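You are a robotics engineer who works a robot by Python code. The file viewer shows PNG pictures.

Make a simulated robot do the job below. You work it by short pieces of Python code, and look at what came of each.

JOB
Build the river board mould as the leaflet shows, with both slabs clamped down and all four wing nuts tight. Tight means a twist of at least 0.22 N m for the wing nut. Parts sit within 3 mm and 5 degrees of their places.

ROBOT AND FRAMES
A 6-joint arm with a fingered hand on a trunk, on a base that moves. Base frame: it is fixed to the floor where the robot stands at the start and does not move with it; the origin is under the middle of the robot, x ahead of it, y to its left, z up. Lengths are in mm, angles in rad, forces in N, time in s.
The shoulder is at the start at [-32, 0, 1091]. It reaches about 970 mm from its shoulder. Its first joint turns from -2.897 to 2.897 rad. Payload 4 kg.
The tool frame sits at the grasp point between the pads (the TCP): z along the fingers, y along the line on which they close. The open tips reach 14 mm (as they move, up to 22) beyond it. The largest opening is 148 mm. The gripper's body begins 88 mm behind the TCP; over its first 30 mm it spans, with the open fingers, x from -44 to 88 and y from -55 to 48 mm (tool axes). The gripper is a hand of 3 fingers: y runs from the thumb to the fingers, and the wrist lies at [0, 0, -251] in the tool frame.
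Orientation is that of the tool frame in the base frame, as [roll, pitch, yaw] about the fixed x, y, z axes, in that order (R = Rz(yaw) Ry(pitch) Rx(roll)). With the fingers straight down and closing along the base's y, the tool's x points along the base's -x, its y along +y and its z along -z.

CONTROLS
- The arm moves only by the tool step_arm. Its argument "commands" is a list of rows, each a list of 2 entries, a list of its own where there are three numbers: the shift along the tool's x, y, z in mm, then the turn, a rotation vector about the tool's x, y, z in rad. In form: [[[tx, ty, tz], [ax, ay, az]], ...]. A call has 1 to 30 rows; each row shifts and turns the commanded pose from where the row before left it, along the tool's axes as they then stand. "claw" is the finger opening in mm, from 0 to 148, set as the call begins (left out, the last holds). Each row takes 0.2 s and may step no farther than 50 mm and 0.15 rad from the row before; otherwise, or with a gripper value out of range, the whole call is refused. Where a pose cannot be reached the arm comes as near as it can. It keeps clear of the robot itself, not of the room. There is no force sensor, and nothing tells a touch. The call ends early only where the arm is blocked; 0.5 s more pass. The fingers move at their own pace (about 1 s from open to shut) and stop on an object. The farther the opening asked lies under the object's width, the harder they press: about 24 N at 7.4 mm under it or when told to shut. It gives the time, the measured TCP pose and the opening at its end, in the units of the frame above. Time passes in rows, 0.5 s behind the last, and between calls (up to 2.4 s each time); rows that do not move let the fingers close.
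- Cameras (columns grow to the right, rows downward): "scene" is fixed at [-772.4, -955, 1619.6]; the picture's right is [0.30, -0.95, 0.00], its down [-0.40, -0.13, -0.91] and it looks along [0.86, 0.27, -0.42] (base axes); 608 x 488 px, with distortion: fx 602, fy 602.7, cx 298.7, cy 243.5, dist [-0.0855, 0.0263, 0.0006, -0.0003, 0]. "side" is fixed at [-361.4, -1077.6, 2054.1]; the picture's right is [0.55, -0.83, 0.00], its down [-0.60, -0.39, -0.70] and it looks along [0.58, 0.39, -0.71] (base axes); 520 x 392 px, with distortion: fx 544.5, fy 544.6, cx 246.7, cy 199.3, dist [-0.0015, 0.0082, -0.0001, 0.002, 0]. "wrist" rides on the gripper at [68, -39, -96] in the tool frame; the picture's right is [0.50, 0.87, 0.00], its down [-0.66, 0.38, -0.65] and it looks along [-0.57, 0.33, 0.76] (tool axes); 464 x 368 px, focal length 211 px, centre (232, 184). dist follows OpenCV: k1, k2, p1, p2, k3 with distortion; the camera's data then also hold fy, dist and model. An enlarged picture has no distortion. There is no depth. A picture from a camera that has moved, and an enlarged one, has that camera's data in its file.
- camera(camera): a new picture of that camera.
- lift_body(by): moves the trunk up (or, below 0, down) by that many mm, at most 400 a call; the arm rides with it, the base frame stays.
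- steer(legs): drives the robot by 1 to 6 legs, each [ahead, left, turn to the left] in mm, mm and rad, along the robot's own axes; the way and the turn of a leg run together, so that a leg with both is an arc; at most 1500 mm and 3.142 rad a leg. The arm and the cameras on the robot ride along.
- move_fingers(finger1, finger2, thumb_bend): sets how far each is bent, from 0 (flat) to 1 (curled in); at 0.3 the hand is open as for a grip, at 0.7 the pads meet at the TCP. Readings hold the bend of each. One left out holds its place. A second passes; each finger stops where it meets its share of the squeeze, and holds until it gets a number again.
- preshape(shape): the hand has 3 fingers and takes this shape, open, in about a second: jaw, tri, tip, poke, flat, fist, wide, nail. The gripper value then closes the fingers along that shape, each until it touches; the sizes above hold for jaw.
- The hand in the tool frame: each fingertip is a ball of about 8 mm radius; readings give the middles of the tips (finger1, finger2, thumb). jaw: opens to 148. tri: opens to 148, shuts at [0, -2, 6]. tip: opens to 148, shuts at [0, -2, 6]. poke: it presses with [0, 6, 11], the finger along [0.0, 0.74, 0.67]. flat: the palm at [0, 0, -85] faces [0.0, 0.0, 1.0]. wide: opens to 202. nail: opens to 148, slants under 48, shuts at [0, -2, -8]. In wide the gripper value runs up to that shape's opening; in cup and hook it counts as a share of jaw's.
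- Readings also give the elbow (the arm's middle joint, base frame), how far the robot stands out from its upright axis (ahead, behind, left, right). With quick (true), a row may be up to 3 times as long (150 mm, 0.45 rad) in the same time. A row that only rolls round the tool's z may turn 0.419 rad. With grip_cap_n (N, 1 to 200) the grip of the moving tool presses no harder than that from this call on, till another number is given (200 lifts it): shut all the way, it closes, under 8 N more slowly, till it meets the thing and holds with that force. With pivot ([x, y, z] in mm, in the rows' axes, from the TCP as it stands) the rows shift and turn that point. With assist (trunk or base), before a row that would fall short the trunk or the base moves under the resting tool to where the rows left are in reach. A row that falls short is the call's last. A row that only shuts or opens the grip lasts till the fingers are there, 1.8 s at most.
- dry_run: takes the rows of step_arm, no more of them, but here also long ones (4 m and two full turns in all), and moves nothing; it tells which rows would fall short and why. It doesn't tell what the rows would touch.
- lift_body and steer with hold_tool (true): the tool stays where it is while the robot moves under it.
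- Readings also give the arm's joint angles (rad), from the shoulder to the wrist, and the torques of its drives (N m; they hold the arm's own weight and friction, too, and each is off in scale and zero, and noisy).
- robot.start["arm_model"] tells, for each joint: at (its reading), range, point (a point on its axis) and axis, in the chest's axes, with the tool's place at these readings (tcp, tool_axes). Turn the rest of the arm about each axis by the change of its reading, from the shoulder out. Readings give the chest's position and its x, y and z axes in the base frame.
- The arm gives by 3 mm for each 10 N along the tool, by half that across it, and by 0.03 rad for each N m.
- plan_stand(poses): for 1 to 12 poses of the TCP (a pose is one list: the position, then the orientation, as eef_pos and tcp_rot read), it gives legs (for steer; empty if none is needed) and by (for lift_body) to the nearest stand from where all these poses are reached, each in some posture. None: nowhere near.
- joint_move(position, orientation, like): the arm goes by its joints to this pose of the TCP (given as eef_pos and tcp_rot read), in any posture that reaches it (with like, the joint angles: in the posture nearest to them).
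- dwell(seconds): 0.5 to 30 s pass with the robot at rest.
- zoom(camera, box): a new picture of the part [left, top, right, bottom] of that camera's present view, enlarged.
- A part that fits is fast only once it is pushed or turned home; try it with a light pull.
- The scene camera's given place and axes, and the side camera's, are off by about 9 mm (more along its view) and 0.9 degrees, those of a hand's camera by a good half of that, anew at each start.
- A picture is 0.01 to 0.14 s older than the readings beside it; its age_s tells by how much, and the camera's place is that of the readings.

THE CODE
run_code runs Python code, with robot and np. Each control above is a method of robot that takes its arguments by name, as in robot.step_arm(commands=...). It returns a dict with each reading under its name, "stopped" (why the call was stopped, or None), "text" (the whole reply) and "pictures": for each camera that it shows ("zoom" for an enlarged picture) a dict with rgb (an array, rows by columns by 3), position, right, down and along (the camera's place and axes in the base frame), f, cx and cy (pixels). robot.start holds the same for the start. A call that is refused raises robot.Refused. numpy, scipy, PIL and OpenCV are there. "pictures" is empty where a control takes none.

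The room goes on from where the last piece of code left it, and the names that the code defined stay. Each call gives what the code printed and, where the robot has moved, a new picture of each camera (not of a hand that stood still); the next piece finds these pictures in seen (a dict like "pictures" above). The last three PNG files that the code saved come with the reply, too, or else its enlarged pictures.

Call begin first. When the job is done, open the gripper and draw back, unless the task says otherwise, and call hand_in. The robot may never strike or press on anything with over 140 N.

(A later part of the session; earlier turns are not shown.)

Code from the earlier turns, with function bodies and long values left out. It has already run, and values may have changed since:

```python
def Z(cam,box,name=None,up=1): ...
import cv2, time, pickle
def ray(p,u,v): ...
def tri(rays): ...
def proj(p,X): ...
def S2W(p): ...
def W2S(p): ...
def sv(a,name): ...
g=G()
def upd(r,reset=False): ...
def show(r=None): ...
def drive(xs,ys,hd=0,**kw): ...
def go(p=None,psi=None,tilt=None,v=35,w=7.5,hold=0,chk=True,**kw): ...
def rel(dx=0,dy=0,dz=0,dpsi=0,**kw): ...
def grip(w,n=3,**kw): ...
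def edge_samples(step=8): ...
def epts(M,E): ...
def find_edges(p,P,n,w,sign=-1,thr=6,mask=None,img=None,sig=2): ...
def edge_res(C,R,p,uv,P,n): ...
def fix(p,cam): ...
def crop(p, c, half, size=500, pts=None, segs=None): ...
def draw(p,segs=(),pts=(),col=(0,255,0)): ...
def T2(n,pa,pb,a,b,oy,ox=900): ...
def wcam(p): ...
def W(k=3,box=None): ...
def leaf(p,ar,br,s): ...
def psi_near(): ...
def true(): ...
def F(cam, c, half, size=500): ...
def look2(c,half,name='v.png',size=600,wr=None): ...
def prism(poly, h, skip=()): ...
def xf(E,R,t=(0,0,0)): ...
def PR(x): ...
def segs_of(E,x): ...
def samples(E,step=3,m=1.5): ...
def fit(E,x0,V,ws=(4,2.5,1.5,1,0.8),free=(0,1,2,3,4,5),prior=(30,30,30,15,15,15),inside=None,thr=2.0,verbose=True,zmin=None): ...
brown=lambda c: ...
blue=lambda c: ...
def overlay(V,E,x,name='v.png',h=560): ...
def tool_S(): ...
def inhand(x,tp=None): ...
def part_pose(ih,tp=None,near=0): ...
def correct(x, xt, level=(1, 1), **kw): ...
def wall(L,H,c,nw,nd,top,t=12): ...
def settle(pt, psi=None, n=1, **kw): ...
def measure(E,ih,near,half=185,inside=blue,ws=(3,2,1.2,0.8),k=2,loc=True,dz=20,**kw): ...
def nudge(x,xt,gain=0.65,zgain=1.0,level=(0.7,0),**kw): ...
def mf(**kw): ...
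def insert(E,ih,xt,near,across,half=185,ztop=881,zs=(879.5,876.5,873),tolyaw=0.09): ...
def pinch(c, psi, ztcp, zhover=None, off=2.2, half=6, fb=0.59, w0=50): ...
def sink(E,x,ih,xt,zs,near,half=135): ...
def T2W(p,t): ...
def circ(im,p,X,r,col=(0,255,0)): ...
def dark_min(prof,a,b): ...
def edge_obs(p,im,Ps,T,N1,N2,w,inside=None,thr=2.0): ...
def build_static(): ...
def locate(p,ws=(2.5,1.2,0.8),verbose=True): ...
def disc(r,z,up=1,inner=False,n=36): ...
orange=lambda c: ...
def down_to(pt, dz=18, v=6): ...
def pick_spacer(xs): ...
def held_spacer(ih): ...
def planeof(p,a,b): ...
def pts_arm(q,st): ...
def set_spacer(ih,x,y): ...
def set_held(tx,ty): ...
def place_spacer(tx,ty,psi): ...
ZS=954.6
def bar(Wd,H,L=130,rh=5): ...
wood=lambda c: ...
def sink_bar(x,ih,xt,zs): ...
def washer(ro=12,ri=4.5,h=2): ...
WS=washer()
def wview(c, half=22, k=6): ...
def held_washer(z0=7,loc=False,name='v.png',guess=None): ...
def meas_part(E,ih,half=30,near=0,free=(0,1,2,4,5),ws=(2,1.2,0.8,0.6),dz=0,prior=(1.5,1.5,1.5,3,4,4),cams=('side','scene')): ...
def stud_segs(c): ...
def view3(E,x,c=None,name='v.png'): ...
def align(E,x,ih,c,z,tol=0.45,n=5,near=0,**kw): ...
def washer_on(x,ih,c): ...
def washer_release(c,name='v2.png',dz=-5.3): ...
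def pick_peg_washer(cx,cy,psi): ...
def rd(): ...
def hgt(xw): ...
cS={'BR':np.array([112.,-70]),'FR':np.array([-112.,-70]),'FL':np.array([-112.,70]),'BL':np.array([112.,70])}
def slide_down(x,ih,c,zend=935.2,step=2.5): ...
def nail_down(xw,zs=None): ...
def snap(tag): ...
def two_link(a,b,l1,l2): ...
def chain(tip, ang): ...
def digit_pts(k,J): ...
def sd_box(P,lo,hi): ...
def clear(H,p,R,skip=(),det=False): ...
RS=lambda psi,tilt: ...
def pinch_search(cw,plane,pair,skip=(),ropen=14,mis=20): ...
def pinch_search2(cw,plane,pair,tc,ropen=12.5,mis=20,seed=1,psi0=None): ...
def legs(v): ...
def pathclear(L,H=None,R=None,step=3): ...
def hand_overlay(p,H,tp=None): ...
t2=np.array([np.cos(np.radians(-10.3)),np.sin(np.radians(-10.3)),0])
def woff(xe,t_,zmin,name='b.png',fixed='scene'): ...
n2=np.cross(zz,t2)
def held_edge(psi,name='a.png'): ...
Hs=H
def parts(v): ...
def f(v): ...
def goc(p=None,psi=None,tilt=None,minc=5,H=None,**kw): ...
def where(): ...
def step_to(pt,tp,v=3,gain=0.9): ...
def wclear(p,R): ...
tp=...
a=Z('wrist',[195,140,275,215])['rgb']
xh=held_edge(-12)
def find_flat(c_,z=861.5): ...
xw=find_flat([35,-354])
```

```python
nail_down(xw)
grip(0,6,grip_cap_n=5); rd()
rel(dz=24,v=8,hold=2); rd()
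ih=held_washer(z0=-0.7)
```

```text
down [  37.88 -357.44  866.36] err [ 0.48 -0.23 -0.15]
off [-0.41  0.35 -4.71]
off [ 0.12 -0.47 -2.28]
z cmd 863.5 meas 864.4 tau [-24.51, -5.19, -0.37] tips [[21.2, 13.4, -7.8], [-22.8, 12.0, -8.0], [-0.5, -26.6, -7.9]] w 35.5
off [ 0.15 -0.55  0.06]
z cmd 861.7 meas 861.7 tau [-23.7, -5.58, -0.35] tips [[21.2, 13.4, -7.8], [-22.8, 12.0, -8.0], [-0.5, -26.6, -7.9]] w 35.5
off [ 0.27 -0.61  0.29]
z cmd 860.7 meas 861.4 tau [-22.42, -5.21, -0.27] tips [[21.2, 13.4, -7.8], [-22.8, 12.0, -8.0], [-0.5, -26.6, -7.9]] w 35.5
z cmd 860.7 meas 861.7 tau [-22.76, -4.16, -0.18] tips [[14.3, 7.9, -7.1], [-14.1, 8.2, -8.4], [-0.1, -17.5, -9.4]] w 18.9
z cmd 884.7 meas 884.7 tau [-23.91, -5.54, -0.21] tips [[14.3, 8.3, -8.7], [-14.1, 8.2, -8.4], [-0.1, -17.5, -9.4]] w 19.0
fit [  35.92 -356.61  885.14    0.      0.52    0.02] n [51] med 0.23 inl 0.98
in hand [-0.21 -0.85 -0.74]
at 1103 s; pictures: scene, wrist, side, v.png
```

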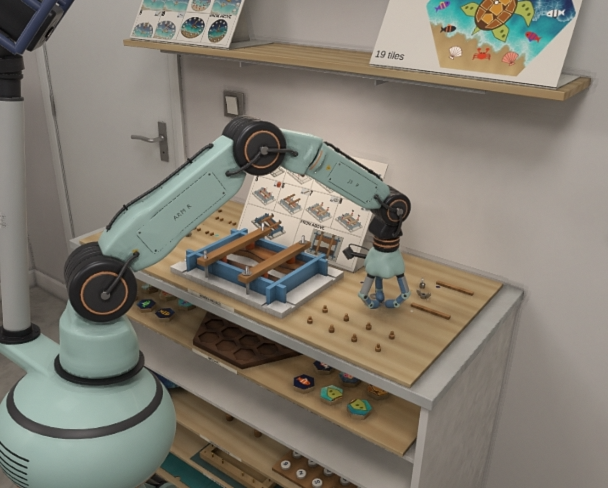

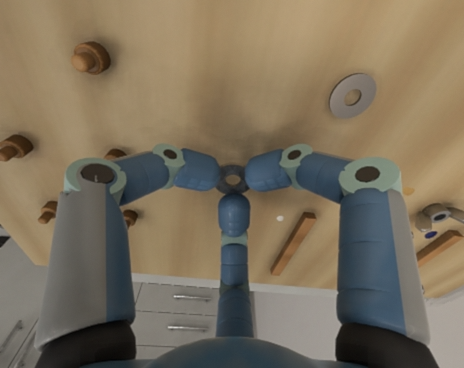

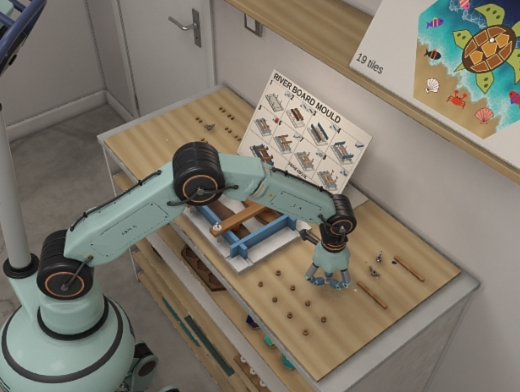

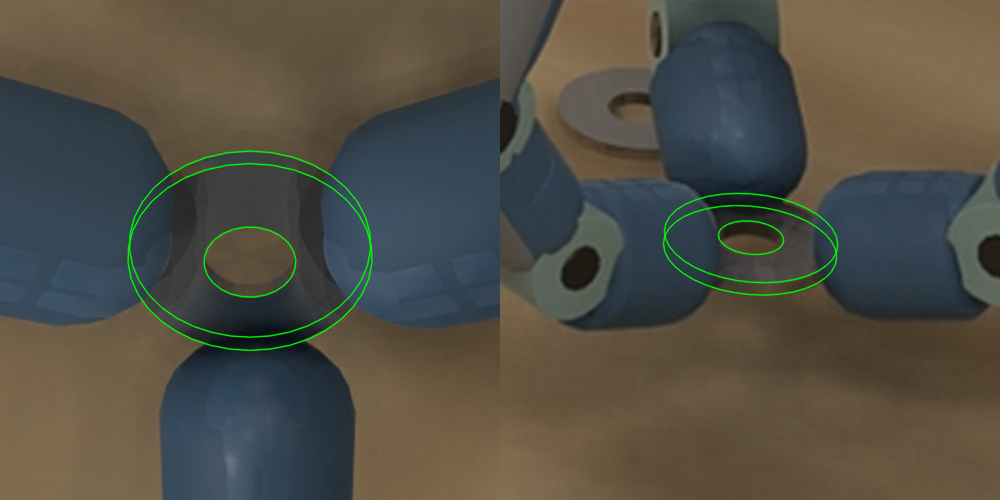

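```python
go([None,None,988],v=15)
c=cS['BL']
go([c[0]+1,c[1],988],-11,v=22,hold=1)
down_to([c[0]+1,c[1],ZS+6],dz=12,v=4)
x,ih=meas_part(WS,ih); print(ih[0])
x,ih,ok=washer_on(x,ih,c); print(ok); rd()
```

```text
down [111.31  69.42 960.69] err [-1.69 -0.58  0.09]
fit [111.75  69.56 960.37   9.19  -2.04  -0.74] n [53, 50, 47] med 0.32 inl 0.93
[-0.16 -1.22 -0.34]
fit [112.17  70.76 957.58   9.19  -0.77  -0.5 ] n [52, 50, 42] med 0.21 inl 0.95
fit [112.51  69.89 957.66   9.19  -0.42  -0.48] n [53, 50, 40] med 0.29 inl 0.94
fit [112.31  70.4  956.84   9.18  -0.38  -0.45] n [52, 50, 38] med 0.37 inl 0.92
fit [112.28  70.31 956.85   9.17  -0.25  -0.38] n [53, 49, 40] med 0.28 inl 0.92
fit [112.82  70.07 951.61   9.18   0.15  -0.6 ] n [51, 50, 43] med 0.25 inl 0.94
in hand [-0.01 -0.87 -0.23] was -0.22700529794663146
True
z cmd 950.9 meas 951.0 tau [-24.32, -5.85, -0.41] tips [[14.0, 7.6, -8.2], [-13.8, 8.0, -7.3], [0.5, -17.5, -9.0]] w 17.4
at 1116 s; pictures: scene, wrist, side, v.png
```

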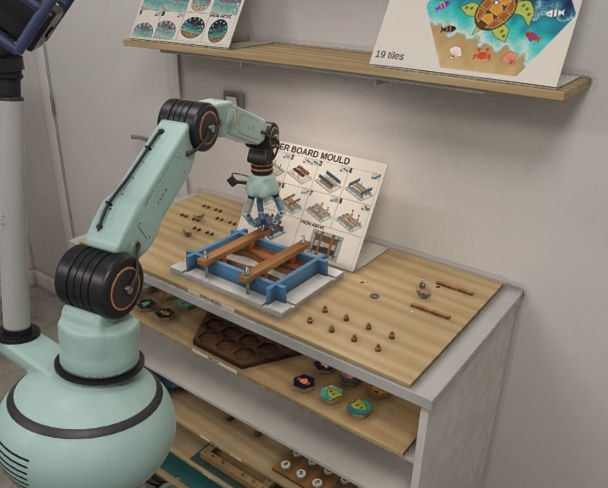

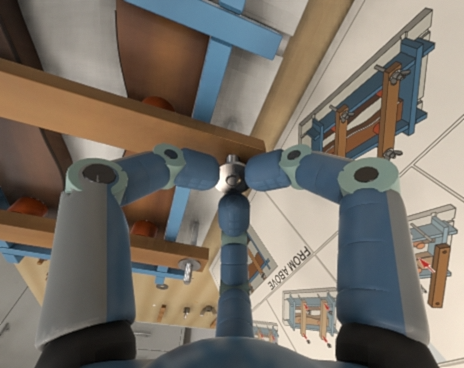

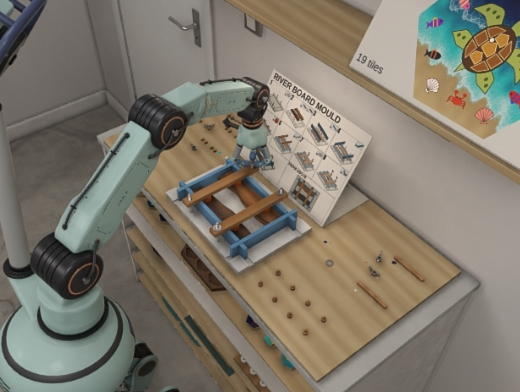

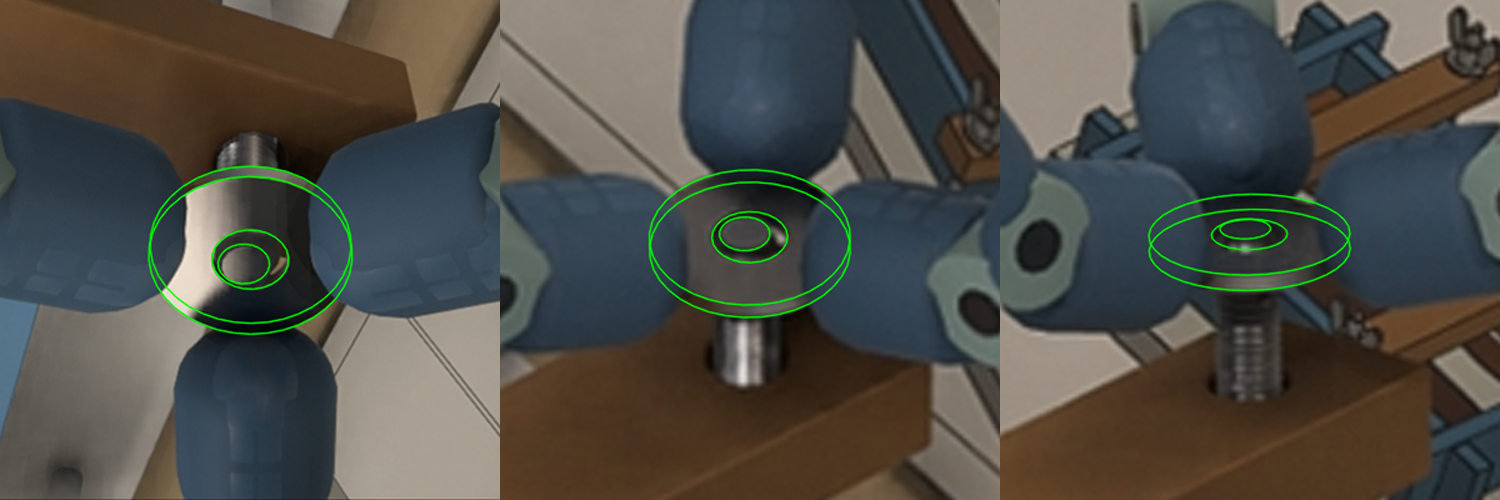

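```python
x,ih=slide_down(x,ih,c,zend=935.3,step=2.6)
if x[2]<937 and g.st['width']>15.5:
    grip(30,5); rd()
look2([*c,938],35,'b.png',wr=[190,140,274,220])
```

```text
fit [112.67  70.37 948.83   9.18   0.07   0.04] n [51, 46, 50] med 0.28 inl 0.86
   ih [ 0.14 -1.02 -0.53] dz cmd-true -0.0 tau [-24.16, -5.88, -0.39] w 17.4
fit [112.14  69.27 946.33   9.18  -0.24   0.06] n [49, 49, 50] med 0.21 inl 0.89
   ih [ 0.2  -0.8  -0.45] dz cmd-true -0.2 tau [-24.68, -5.74, -0.26] w 17.6
fit [111.91  69.49 943.79   9.19   0.85  -1.09] n [52, 51, 45] med 0.32 inl 0.87
   ih [ 0.35 -0.86 -0.55] dz cmd-true -0.2 tau [-23.98, -5.84, -0.33] w 17.6
fit [111.65  69.98 940.81   9.2    0.72  -2.24] n [50, 52, 44] med 0.25 inl 0.87
   ih [ 0.33 -0.83 -0.62] dz cmd-true 0.3 tau [-24.21, -6.26, -0.31] w 17.6
fit [111.8   69.87 938.02   9.18   0.6   -0.56] n [53, 47, 50] med 0.23 inl 0.90
   ih [ 0.21 -0.83 -0.4 ] dz cmd-true 0.3 tau [-24.57, -5.91, -0.36] w 17.6
fit [111.83  69.76 935.51   9.18   0.78  -1.2 ] n [56, 53, 42] med 0.31 inl 0.83
   ih [ 0.1  -0.79 -0.27] dz cmd-true 0.0 tau [-24.57, -5.9, -0.34] w 17.6
z cmd 935.3 meas 935.7 tau [-24.22, -6.07, -0.32] tips [[20.0, 10.8, -7.9], [-19.7, 10.9, -7.4], [0.4, -22.4, -7.5]] w 28.5
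at 1122 s; pictures: scene, wrist, side, v.png, b.png
```

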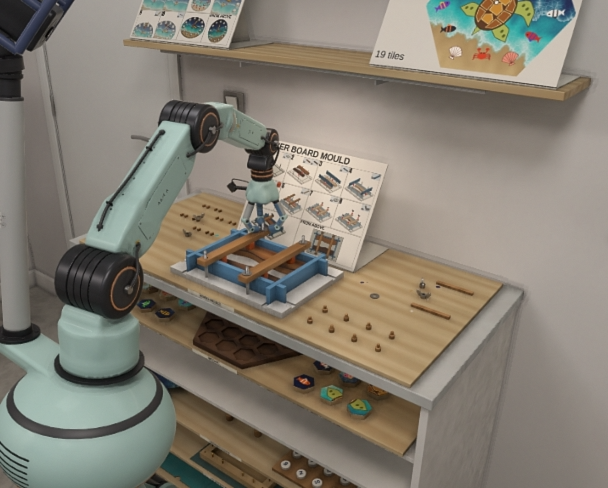

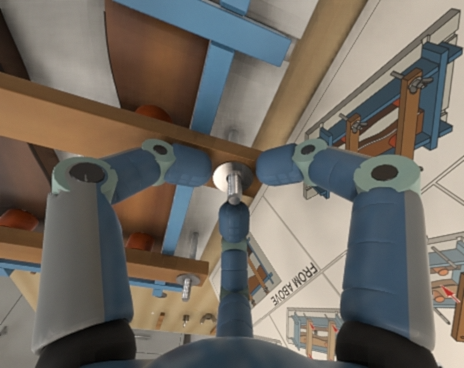

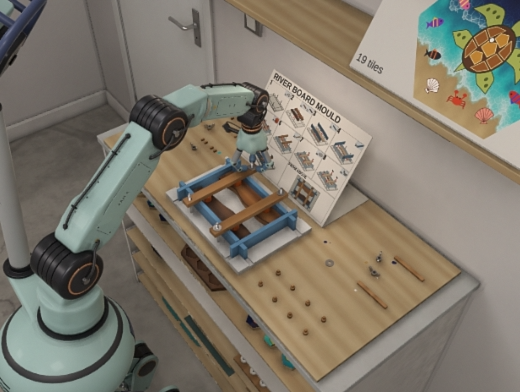

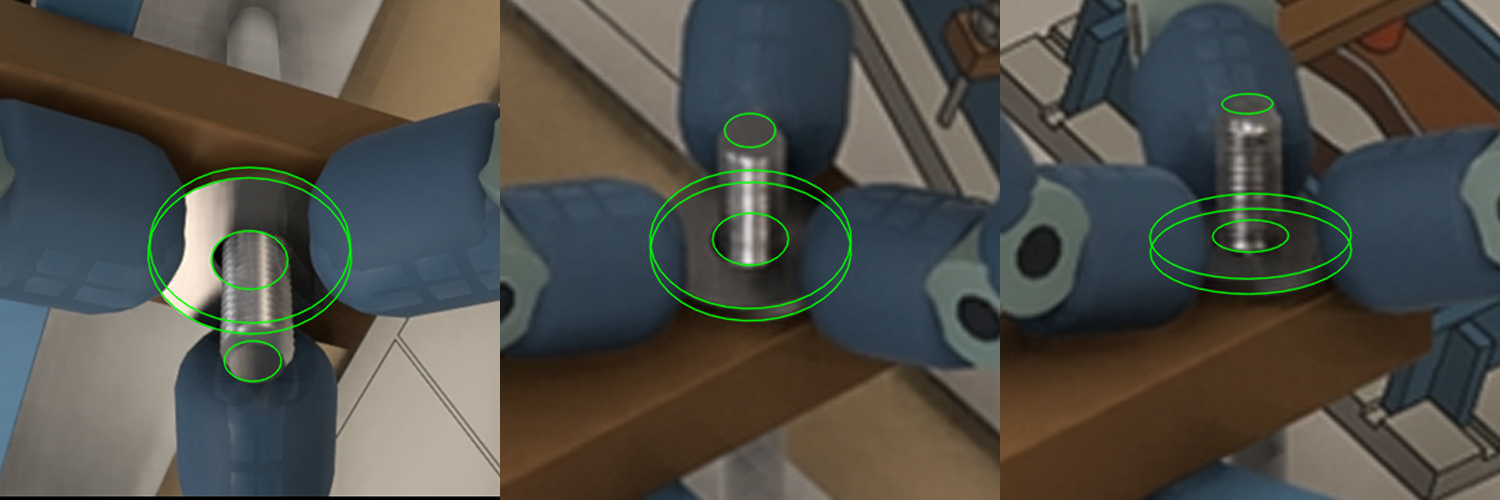

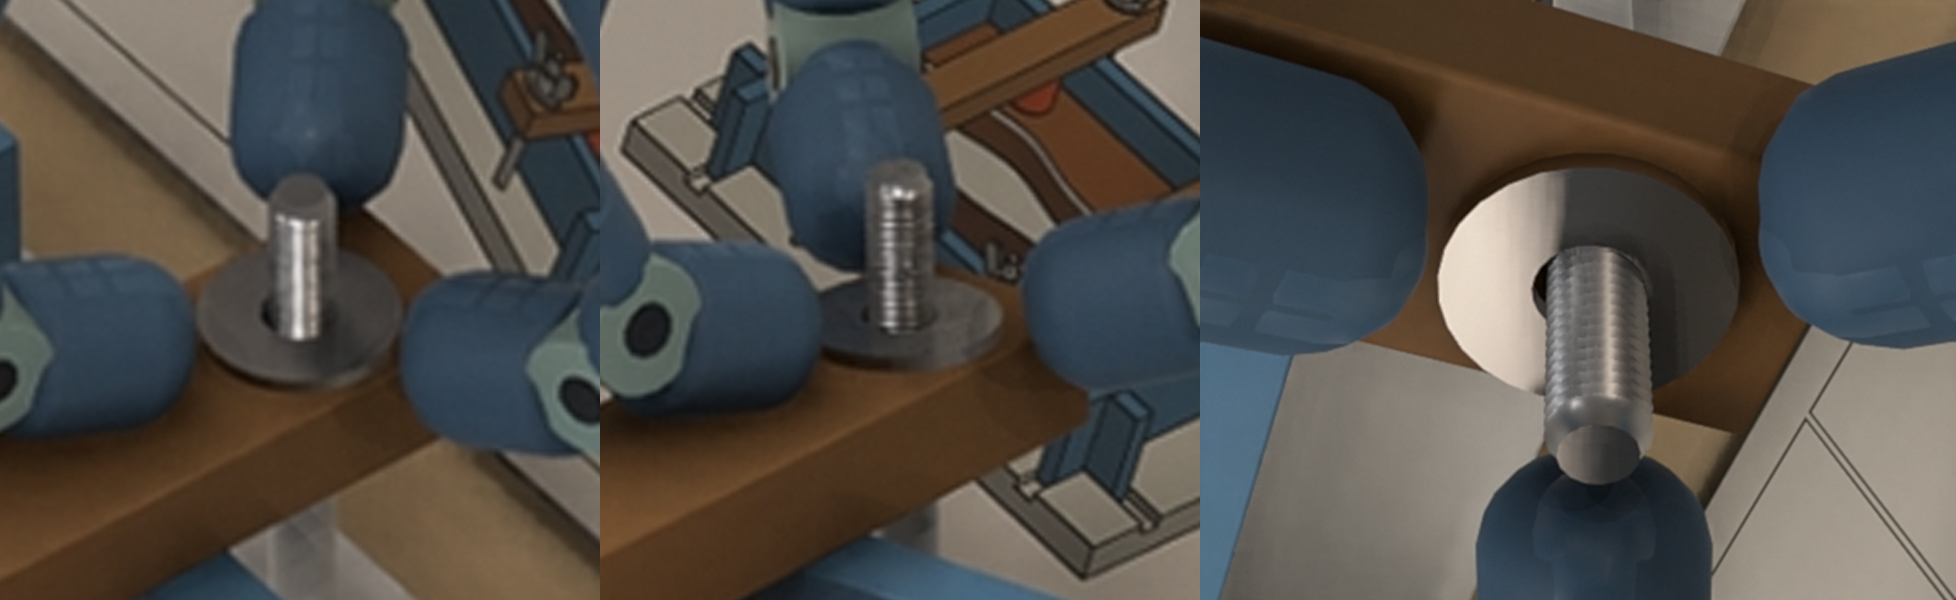

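```python
grip(35,2); rel(dz=10,v=5); go([None,None,990],v=20)
go([90,-304,990],-20); go([90,-304,915],v=25,hold=2)
xw=find_flat([90,-304]); show()
```

```text
fit [  93.9  -305.55  861.19    0.      0.      0.  ] n [75, 75, 77] med 0.48 inl 0.96
t 1128.2 S [  87.08 -304.41  913.9 ] psi -20.0 tilt [-0.14  0.05] dcmd [-2.92 -0.41 -1.1 ] w 32.9 stop None
   q [0.384, 0.752, 0.0, 1.141, 0.068, 1.1, -0.059] tau [1.24, -24.97, -0.32, -5.66, 0.0, -0.38, -0.13] tips [[21.8, 13.0, -8.4], [-22.0, 12.1, -7.0], [-0.1, -24.7, -7.9]]
at 1128 s; pictures: scene, wrist, side, a.png
```

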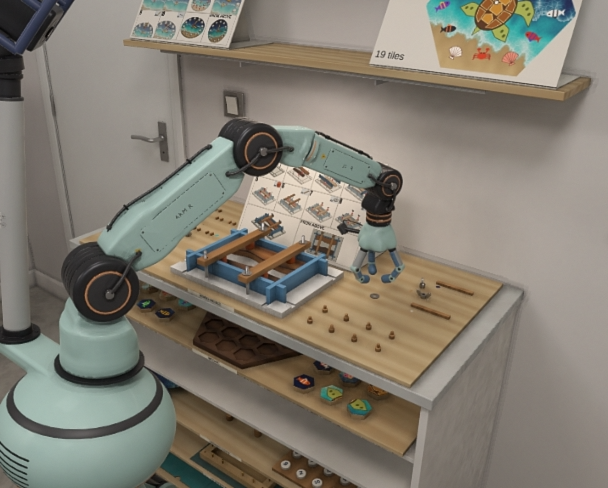

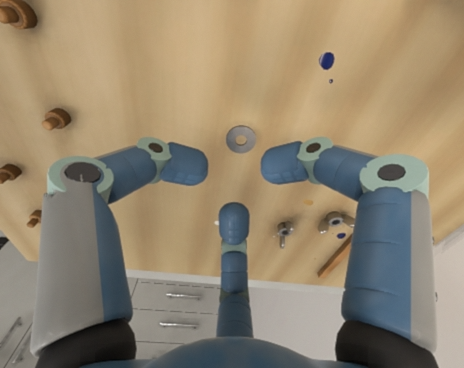

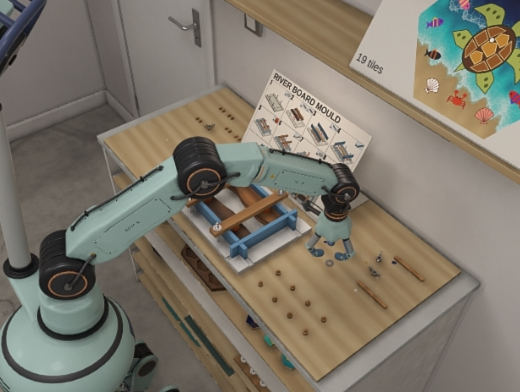

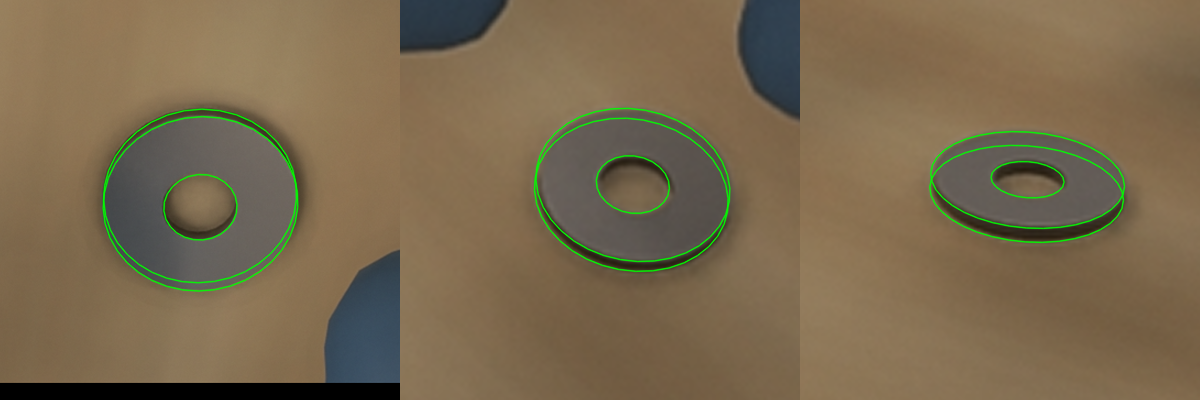

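```python
nail_down(xw)
if hgt(xw)[2]<0.4: rel(dz=-0.7,hold=1); rd()
grip(0,6,grip_cap_n=5); rd()
rel(dz=24,v=8,hold=2); rd()
ih=held_washer(z0=-0.7)
```

```text
down [  92.86 -306.31  867.27] err [-1.04 -0.76  1.07]
off [ 1.32  0.48 -5.14]
off [ 0.69 -0.13 -1.56]
z cmd 862.8 meas 863.4 tau [-25.31, -6.02, -0.38] tips [[21.8, 13.0, -8.4], [-22.0, 12.1, -7.0], [-0.1, -24.7, -7.9]] w 32.9
off [ 0.52 -0.16 -0.55]
z cmd 861.8 meas 863.9 tau [-25.23, -5.56, -0.37] tips [[22.0, 12.2, -8.5], [-22.0, 12.1, -7.0], [-0.1, -24.7, -7.9]] w 32.9
off [0.15 0.12 0.04]
z cmd 860.8 meas 861.9 tau [-24.22, -5.19, -0.45] tips [[22.0, 12.2, -8.5], [-22.0, 12.1, -7.0], [-0.1, -24.7, -7.9]] w 34.2
off [ 0.31 -0.12  0.28]
z cmd 859.8 meas 861.7 tau [-23.81, -5.15, -0.34] tips [[21.6, 12.8, -8.4], [-21.5, 13.4, -7.4], [-0.1, -24.7, -7.9]] w 34.7
z cmd 859.1 meas 861.5 tau [-22.44, -4.39, -0.32] tips [[21.6, 12.8, -8.4], [-21.5, 13.4, -7.4], [-0.1, -24.7, -7.9]] w 35.4
z cmd 859.1 meas 861.6 tau [-21.72, -4.28, 0.05] tips [[13.9, 7.8, -8.3], [-14.6, 7.5, -8.2], [0.6, -17.2, -8.4]] w 18.0
z cmd 883.1 meas 883.1 tau [-25.32, -5.96, -0.24] tips [[13.9, 7.8, -8.3], [-14.6, 7.5, -8.2], [0.6, -17.2, -8.4]] w 18.2
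fit [  93.89 -305.38  884.06    0.      0.64   -0.27] n [53] med 0.24 inl 0.98
in hand [-0.03 -0.28 -0.84]
at 1136 s; pictures: scene, wrist, side, v.png
```

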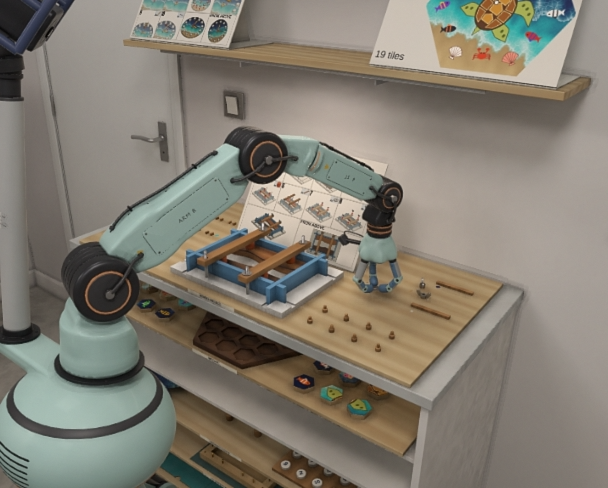

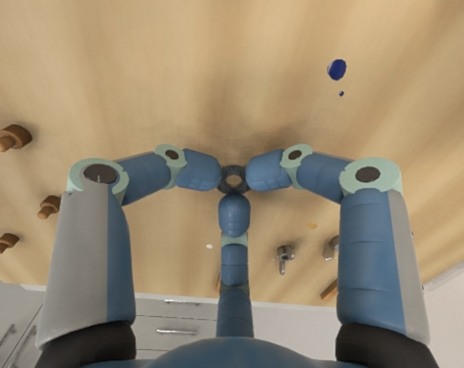

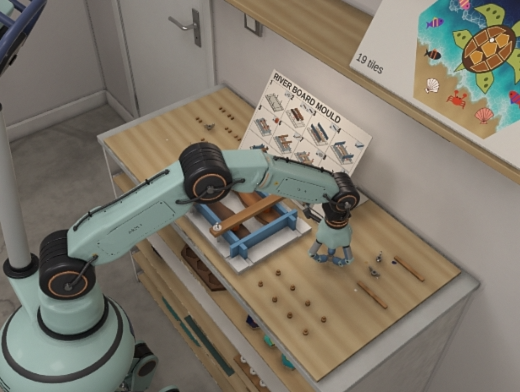

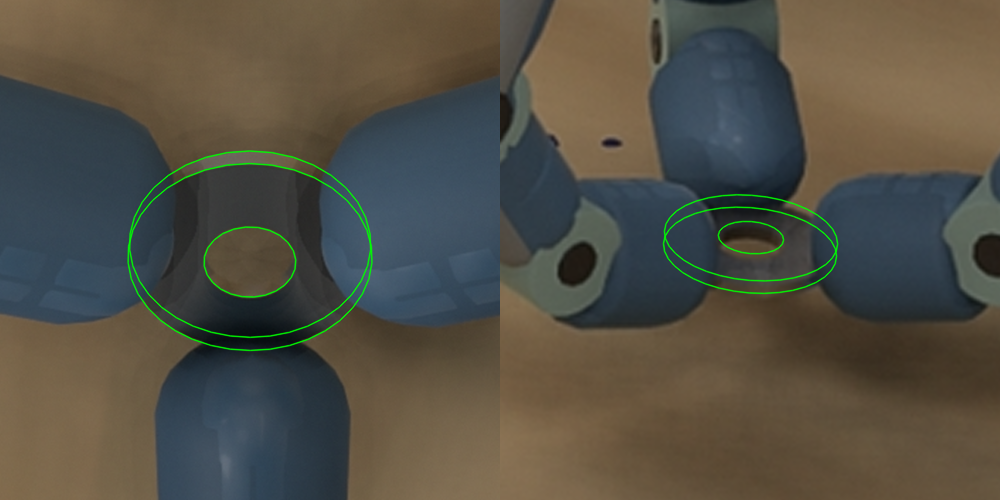

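```python
go([None,None,988],v=15)
c=cS['FL']
go([c[0]+0.5,c[1],988],-11,v=22,hold=1)
down_to([c[0]+0.5,c[1],ZS+6],dz=12,v=4)
x,ih=meas_part(WS,ih); print(ih[0])
x,ih,ok=washer_on(x,ih,c); print(ok); rd()
```

```text
down [-111.33   68.49  960.43] err [ 0.17 -1.51 -0.17]
fit [-112.26   69.33  960.6     9.18   -0.29   -0.41] n [54, 48, 45] med 0.23 inl 0.92
[ 0.15 -0.29 -0.75]
fit [-112.35   69.59  958.58    9.17   -0.19    0.05] n [54, 48, 41] med 0.30 inl 0.92
fit [-112.46   69.38  956.87    9.19   -0.49   -0.09] n [54, 50, 44] med 0.26 inl 0.95
fit [-112.29   70.28  956.86    9.17   -0.41   -0.16] n [53, 52, 42] med 0.22 inl 0.91
fit [-112.27   70.33  951.33    9.16   -0.43   -0.15] n [53, 50, 46] med 0.24 inl 0.91
in hand [ 0.3  -0.34 -0.81] was -0.8243086910595933
True
z cmd 950.8 meas 950.6 tau [-14.72, -4.62, -0.34] tips [[13.9, 7.8, -8.3], [-14.6, 7.5, -8.2], [0.6, -17.2, -8.4]] w 18.2
at 1148 s; pictures: scene, wrist, side, v.png
```

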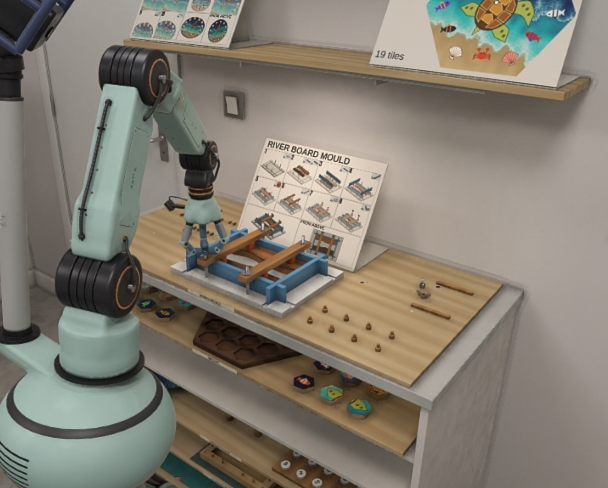

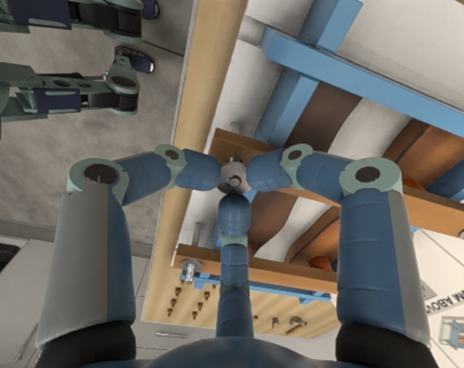

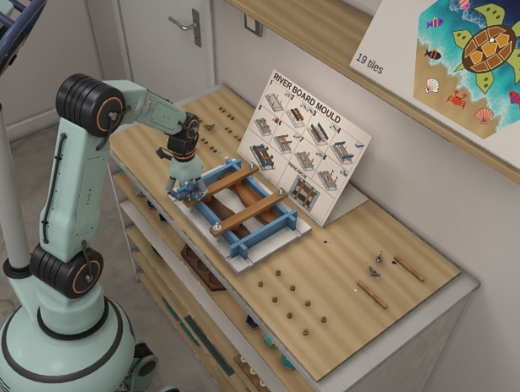

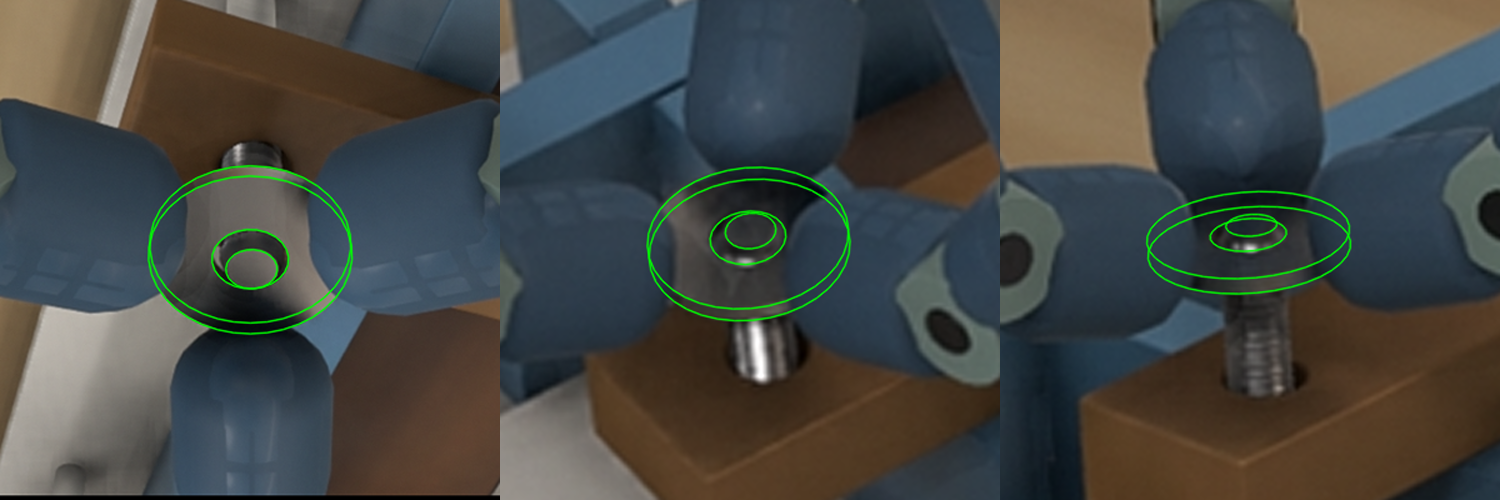

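```python
x,ih=slide_down(x,ih,c,zend=935.3,step=2.8)
if x[2]<937 and g.st['width']>15.5:
    grip(30,5); rd(); grip(35,2); rel(dz=10,v=5); go([None,None,1000],v=20); go([60,-300,1000],hold=1)
    rows=[]
    for cam in('side','scene'): rows.append(np.hstack([F(cam,[*cS[k],940],24,380)['rgb'] for k in('FL','BL','FR','BR')]))
    sv(np.vstack(rows),'b.png')
    for k in cS: 
        V=[F(cam,[*cS[k],938],25,400) for cam in('side','scene')]; print(k,end=' '); fit(WS,[*cS[k],933.9,0,0,0],V,ws=(2,1.2,0.8),free=(0,1,2,4,5))
```

```text
fit [-111.84   69.74  947.82    9.19   -2.2    -0.06] n [48, 48, 45] med 0.20 inl 0.86
   ih [ 0.32 -0.26 -1.01] dz cmd-true 1.2 tau [-14.94, -4.96, -0.22] w 18.2
fit [-112.59   70.48  944.82    9.17   -1.81    0.06] n [53, 49, 42] med 0.26 inl 0.85
   ih [ 0.14 -0.21 -0.66] dz cmd-true 1.0 tau [-14.49, -4.33, -0.32] w 18.2
fit [-112.48   70.6   942.41    9.16   -1.55    0.18] n [52, 52, 44] med 0.35 inl 0.85
   ih [ 0.25 -0.19 -0.75] dz cmd-true 0.7 tau [-14.54, -4.48, -0.41] w 18.2
fit [-111.45   70.41  939.46    9.17   -1.09    0.02] n [51, 50, 45] med 0.24 inl 0.84
   ih [ 0.18 -0.2  -0.58] dz cmd-true 0.7 tau [-15.51, -4.38, -0.41] w 18.2
fit [-111.93   69.89  936.37    9.16   -1.19   -0.4 ] n [53, 47, 44] med 0.31 inl 0.85
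   ih [ 0.2  -0.26 -0.68] dz cmd-true 1.1 tau [-14.68, -4.84, -0.23] w 18.2
fit [-112.     70.25  935.5     9.18   -1.19    0.23] n [53, 50, 42] med 0.23 inl 0.90
   ih [ 0.35 -0.36 -0.89] dz cmd-true 1.1 tau [-15.09, -4.4, -0.36] w 18.2
z cmd 935.7 meas 935.0 tau [-15.13, -4.62, -0.33] tips [[19.8, 11.6, -7.4], [-20.0, 11.6, -8.5], [-0.1, -23.2, -7.2]] w 30.2
BR fit [112.13 -69.44 934.08   0.    -0.1   -0.29] n [75, 77] med 0.17 inl 0.90
FR fit [-112.22  -69.61  934.23    0.     -0.01   -0.22] n [75, 76] med 0.14 inl 0.97
FL fit [-111.93   70.15  934.25    0.     -0.02   -0.09] n [77, 76] med 0.13 inl 0.97
BL fit [112.08  70.15 933.96   0.    -0.3    0.22] n [37, 75] med 0.15 inl 0.95
at 1160 s; pictures: scene, wrist, side, v.png, b.png
```

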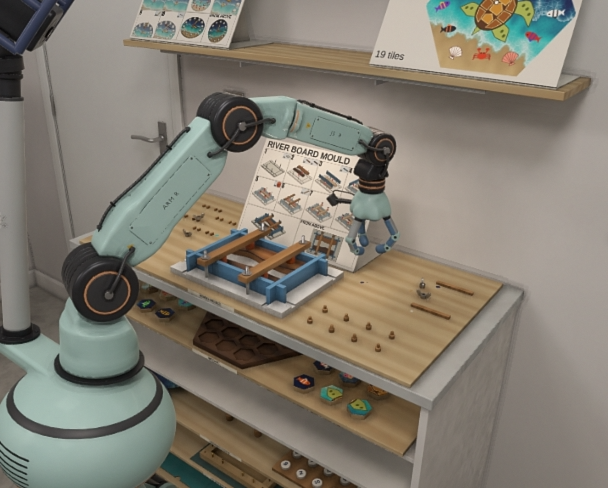

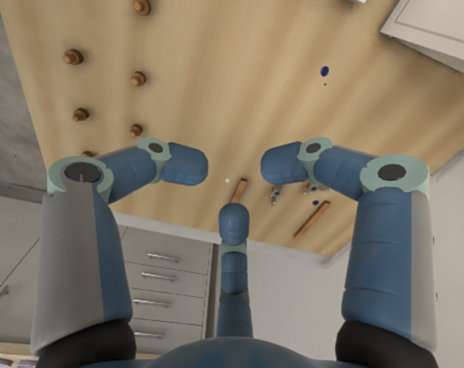

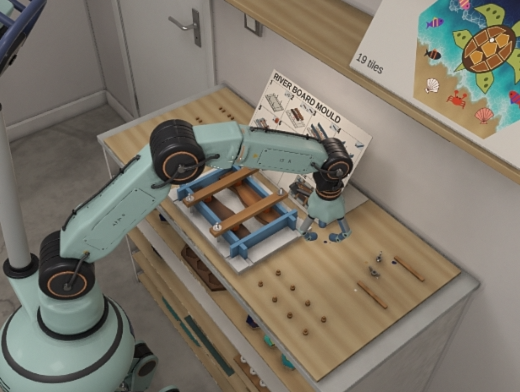

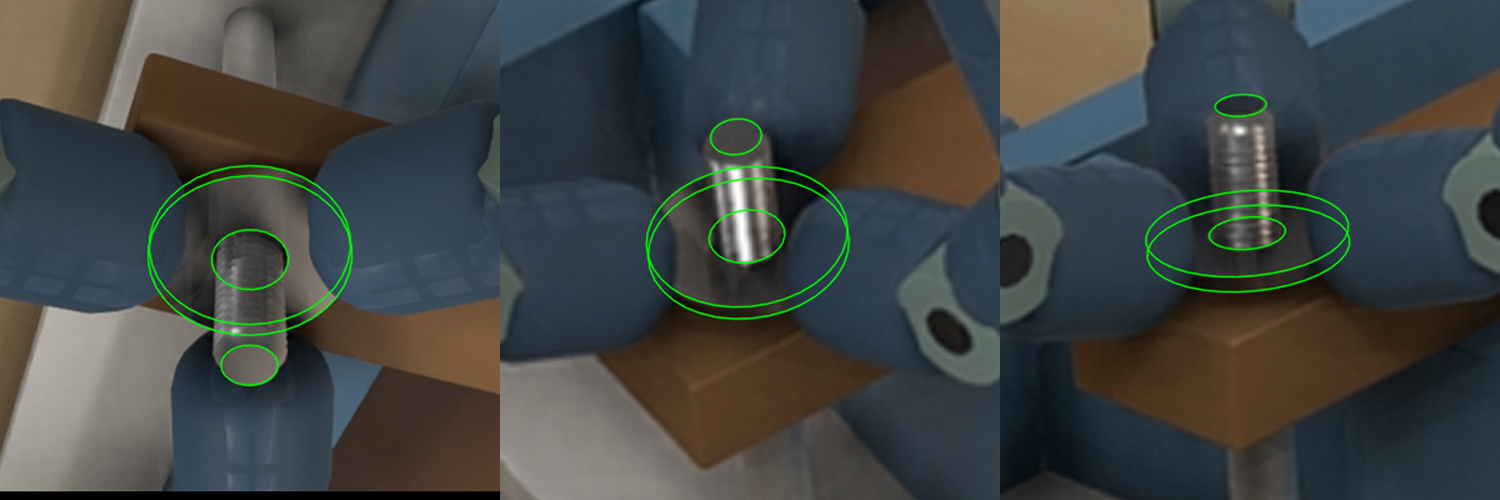

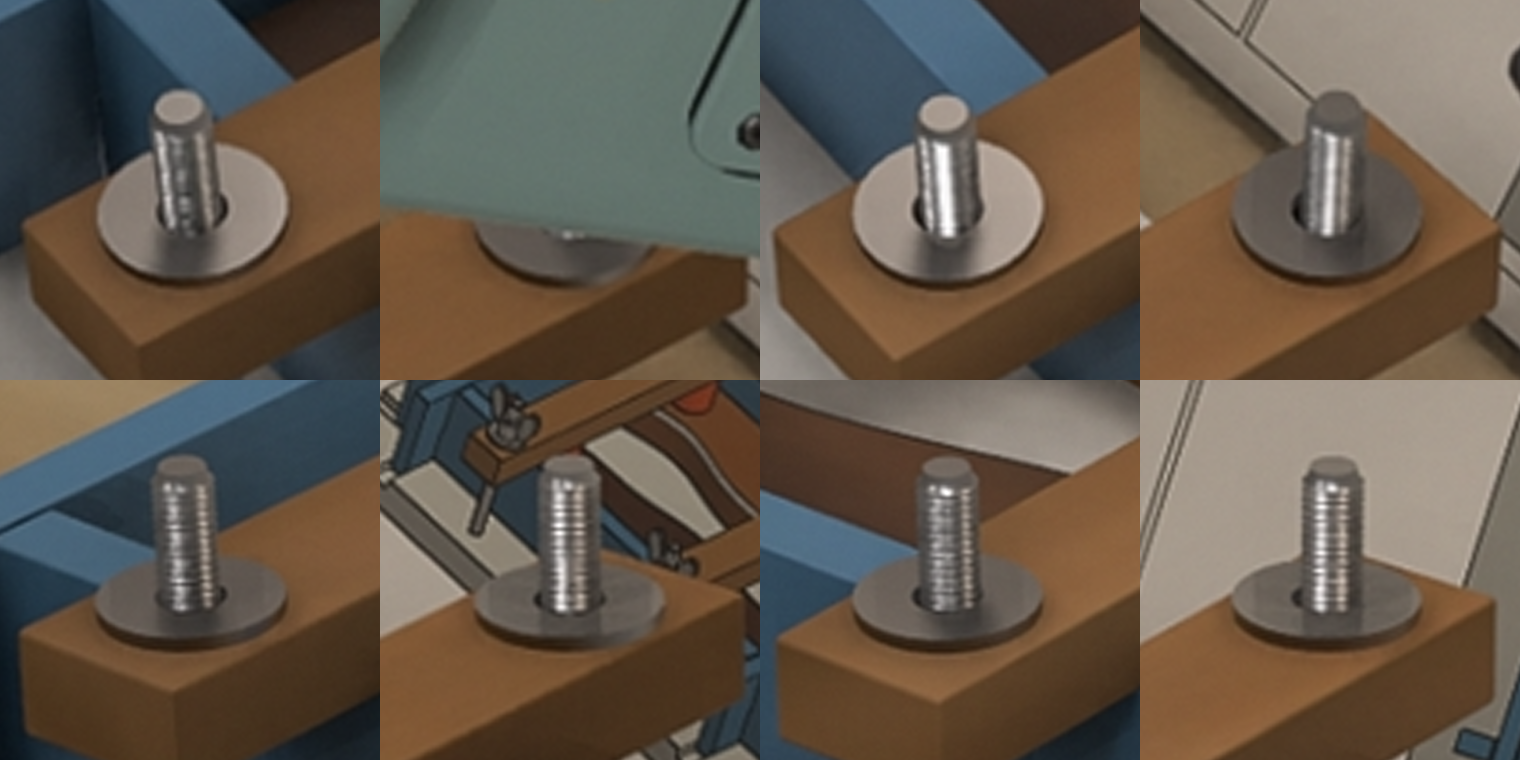

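```python
go([0,-200,1000],grip_cap_n=10,claw=60)
drive(-470,-350,0); show()
go([140,-400,1000],-30); go([150,-400,915],v=20,hold=2); show()
c4=[161,-405,871]; c3=[207,-380,871]
NV=[]
def nutshots():
    a=wview(c4,28); b=wview(c3,28); NV.append((a,b)); return np.vstack([crop(a,c4,28,450)['rgb'],crop(b,c3,28,450)['rgb']])
ims=[nutshots()]
S4=[F(k,c4,28,450) for k in('side','scene')]; S3=[F(k,c3,28,450) for k in('side','scene')]
ims+=[np.vstack([a['rgb'],b['rgb']]) for a,b in zip(S4,S3)]
go([170,-395,915],60,hold=2); ims.append(nutshots())
sv(np.hstack(ims),'a.png')
```

```text
base [-465.6  -349.54    0.01] None [533.0, 297.0, 363.0, 260.0]
t 1164.0 S [   6.71 -481.43  999.8 ] psi -11.0 tilt [ 0.04 -0.3 ] dcmd [0. 0. 0.] w 59.4 stop None
   q [0.262, 0.33, 0.0, 1.639, 0.044, 1.014, -0.091] tau [0.59, -18.56, -0.43, -5.67, -0.08, -0.31, -0.1] tips [[33.5, 19.0, -1.2], [-31.6, 18.6, -0.9], [0.5, -38.3, -0.5]]
t 1167.1 S [ 150.08 -400.23  915.2 ] psi -29.9 tilt [ 0.1  -0.12] dcmd [ 0.08 -0.23  0.2 ] w 59.4 stop None
   q [0.072, 0.768, 0.0, 1.089, 0.01, 1.121, 0.447] tau [0.36, -24.53, -0.4, -6.4, 0.03, -0.23, -0.16] tips [[33.5, 19.0, -1.2], [-31.6, 18.6, -0.9], [0.5, -38.3, -0.5]]
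at 1170 s; pictures: scene, wrist, side, a.png
```

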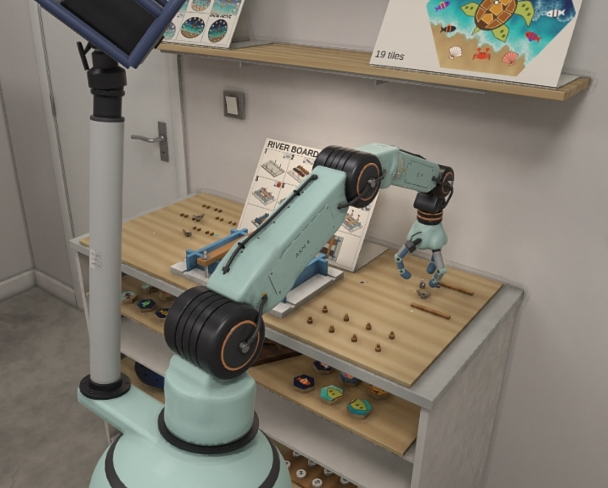

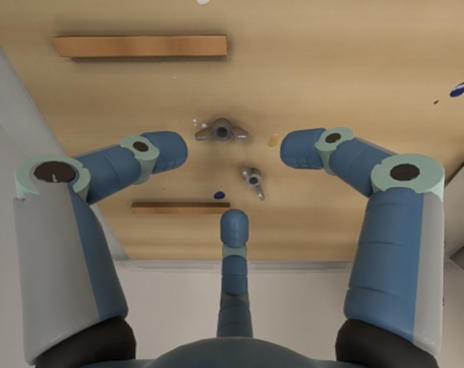

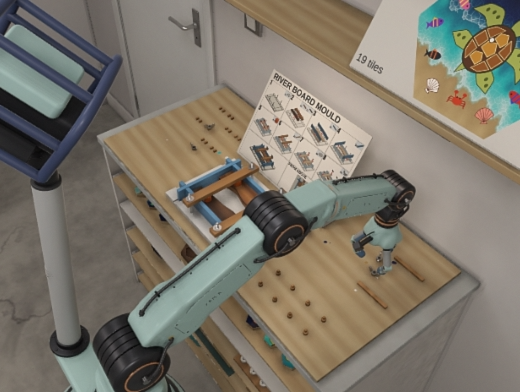

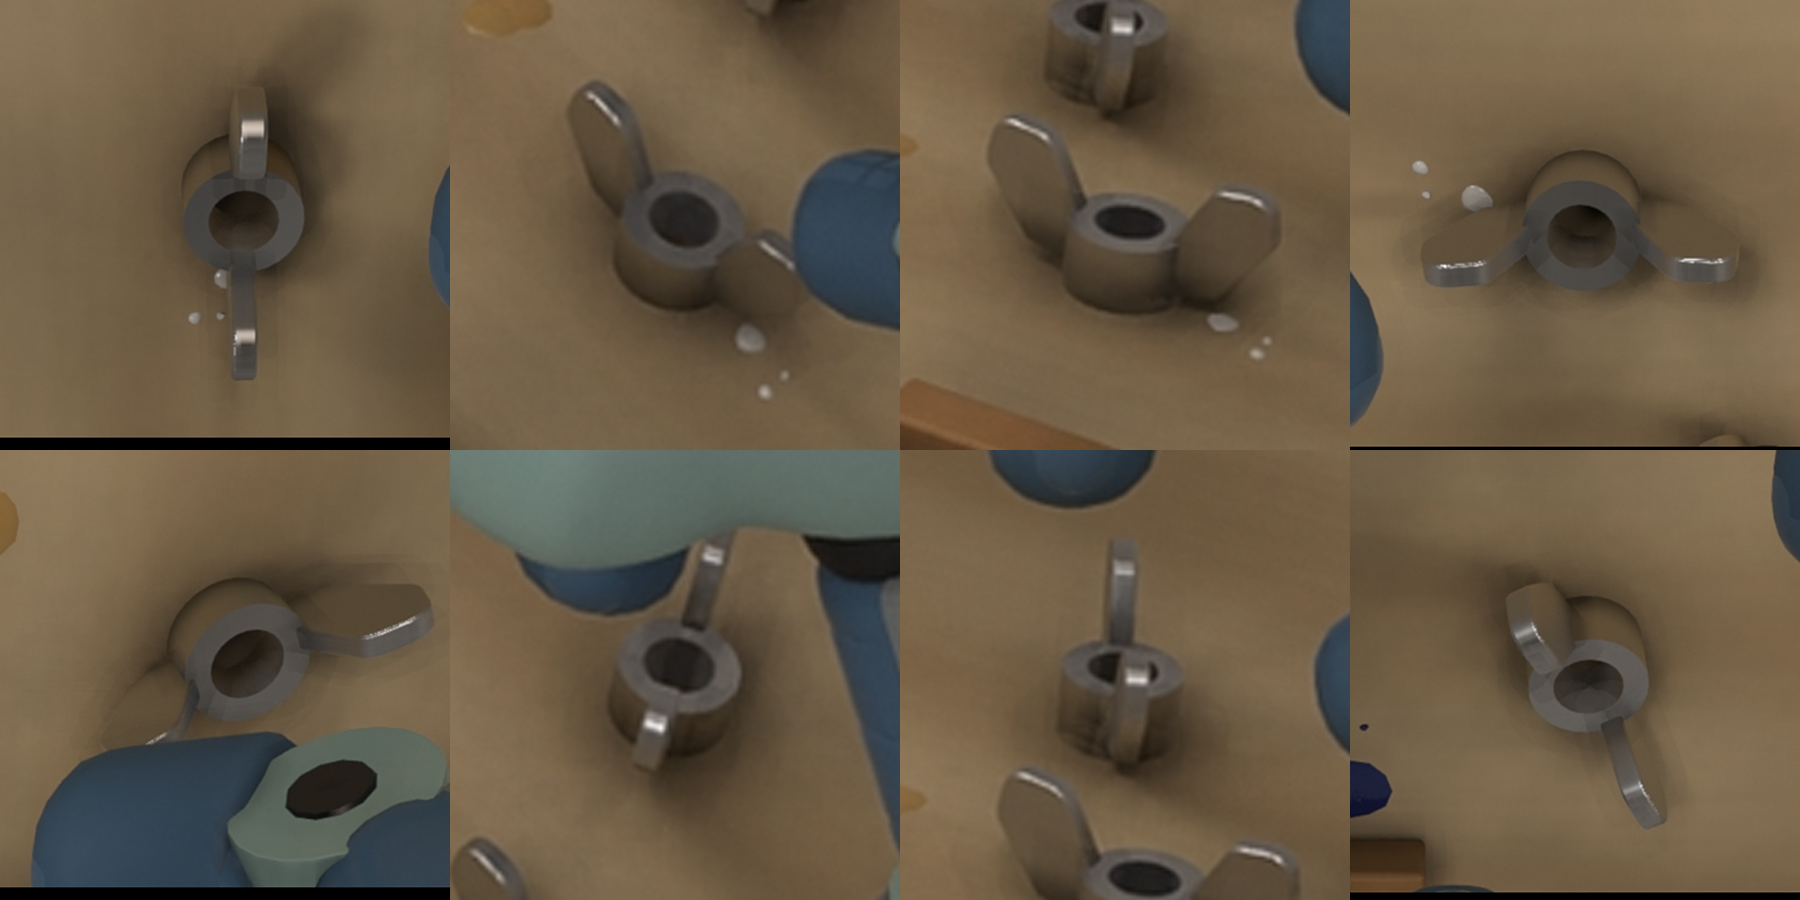

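```python
HUB=disc(7.4,10,1)+disc(4.3,10,1,inner=True)+disc(7.4,0,-1)
V4=[NV[0][0],NV[1][0]]+S4; V3=[NV[0][1],NV[1][1]]+S3
X,e=tri([ray(crop(V4[0],c4,28,450),243,221),ray(crop(V4[1],c4,28,450),232,236),ray(S4[1],229,222)]); print(W2S(X),e)
h4=fit(HUB,[*(W2S(X)-[0,0,10]),0,0,0],V4,ws=(1.5,1,0.7),free=(0,1,2))
X,e=tri([ray(crop(V3[0],c3,28,450),247,213),ray(crop(V3[1],c3,28,450),239,236),ray(S3[1],222,217)]); print(W2S(X),e)
h3=fit(HUB,[*(W2S(X)-[0,0,10]),0,0,0],V3,ws=(1.5,1,0.7),free=(0,1,2))
def rect(p,h,yaw,off,s=14):
    u=np.arange(-24,24,1/s); v=np.arange(24,-4,-1/s); U,Vv=np.meshgrid(u,v); e=np.array([np.cos(np.radians(yaw)),np.sin(np.radians(yaw)),0]); n_=np.cross([0,0,1.],e)
    P=S2W(h[:3]+U[...,None]*e+Vv[...,None]*np.array([0,0,1.])+off*n_); uv=proj(p,P).astype(np.float32)-0.5
    im=cv2.remap(p['rgb'],uv[...,0].copy(),uv[...,1].copy(),cv2.INTER_CUBIC); im=np.clip(im*1.5,0,255).astype(np.uint8)
    for a in range(-20,21,5):
        for b in range(0,21,5): cv2.drawMarker(im,(int((a+24)*s),int((24-b)*s)),(0,255,255),cv2.MARKER_CROSS,6,1)
    return im
sv(np.vstack([np.hstack([rect(V4[3],h4,-90,-1.6),rect(V4[1],h4,-90,-1.6)]),np.hstack([rect(V4[2],h4,-90,-1.6),rect(V3[0],h3,22,1.6)])]),'a.png')
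```

```text
[ 163.07 -404.52  870.37] [0.3230229283587276, 0.3653966893246334, 0.07260069365397541]
fit [ 163.19 -404.63  860.29    0.      0.      0.  ] n [83, 87, 83, 84] med 0.58 inl 0.69
[ 209.29 -378.38  870.65] [0.2662195668002822, 0.3313298672224001, 0.10296022201670987]
fit [ 209.48 -378.72  860.47    0.      0.      0.  ] n [86, 79, 82, 86] med 0.70 inl 0.67
at 1170 s; pictures: a.png
```

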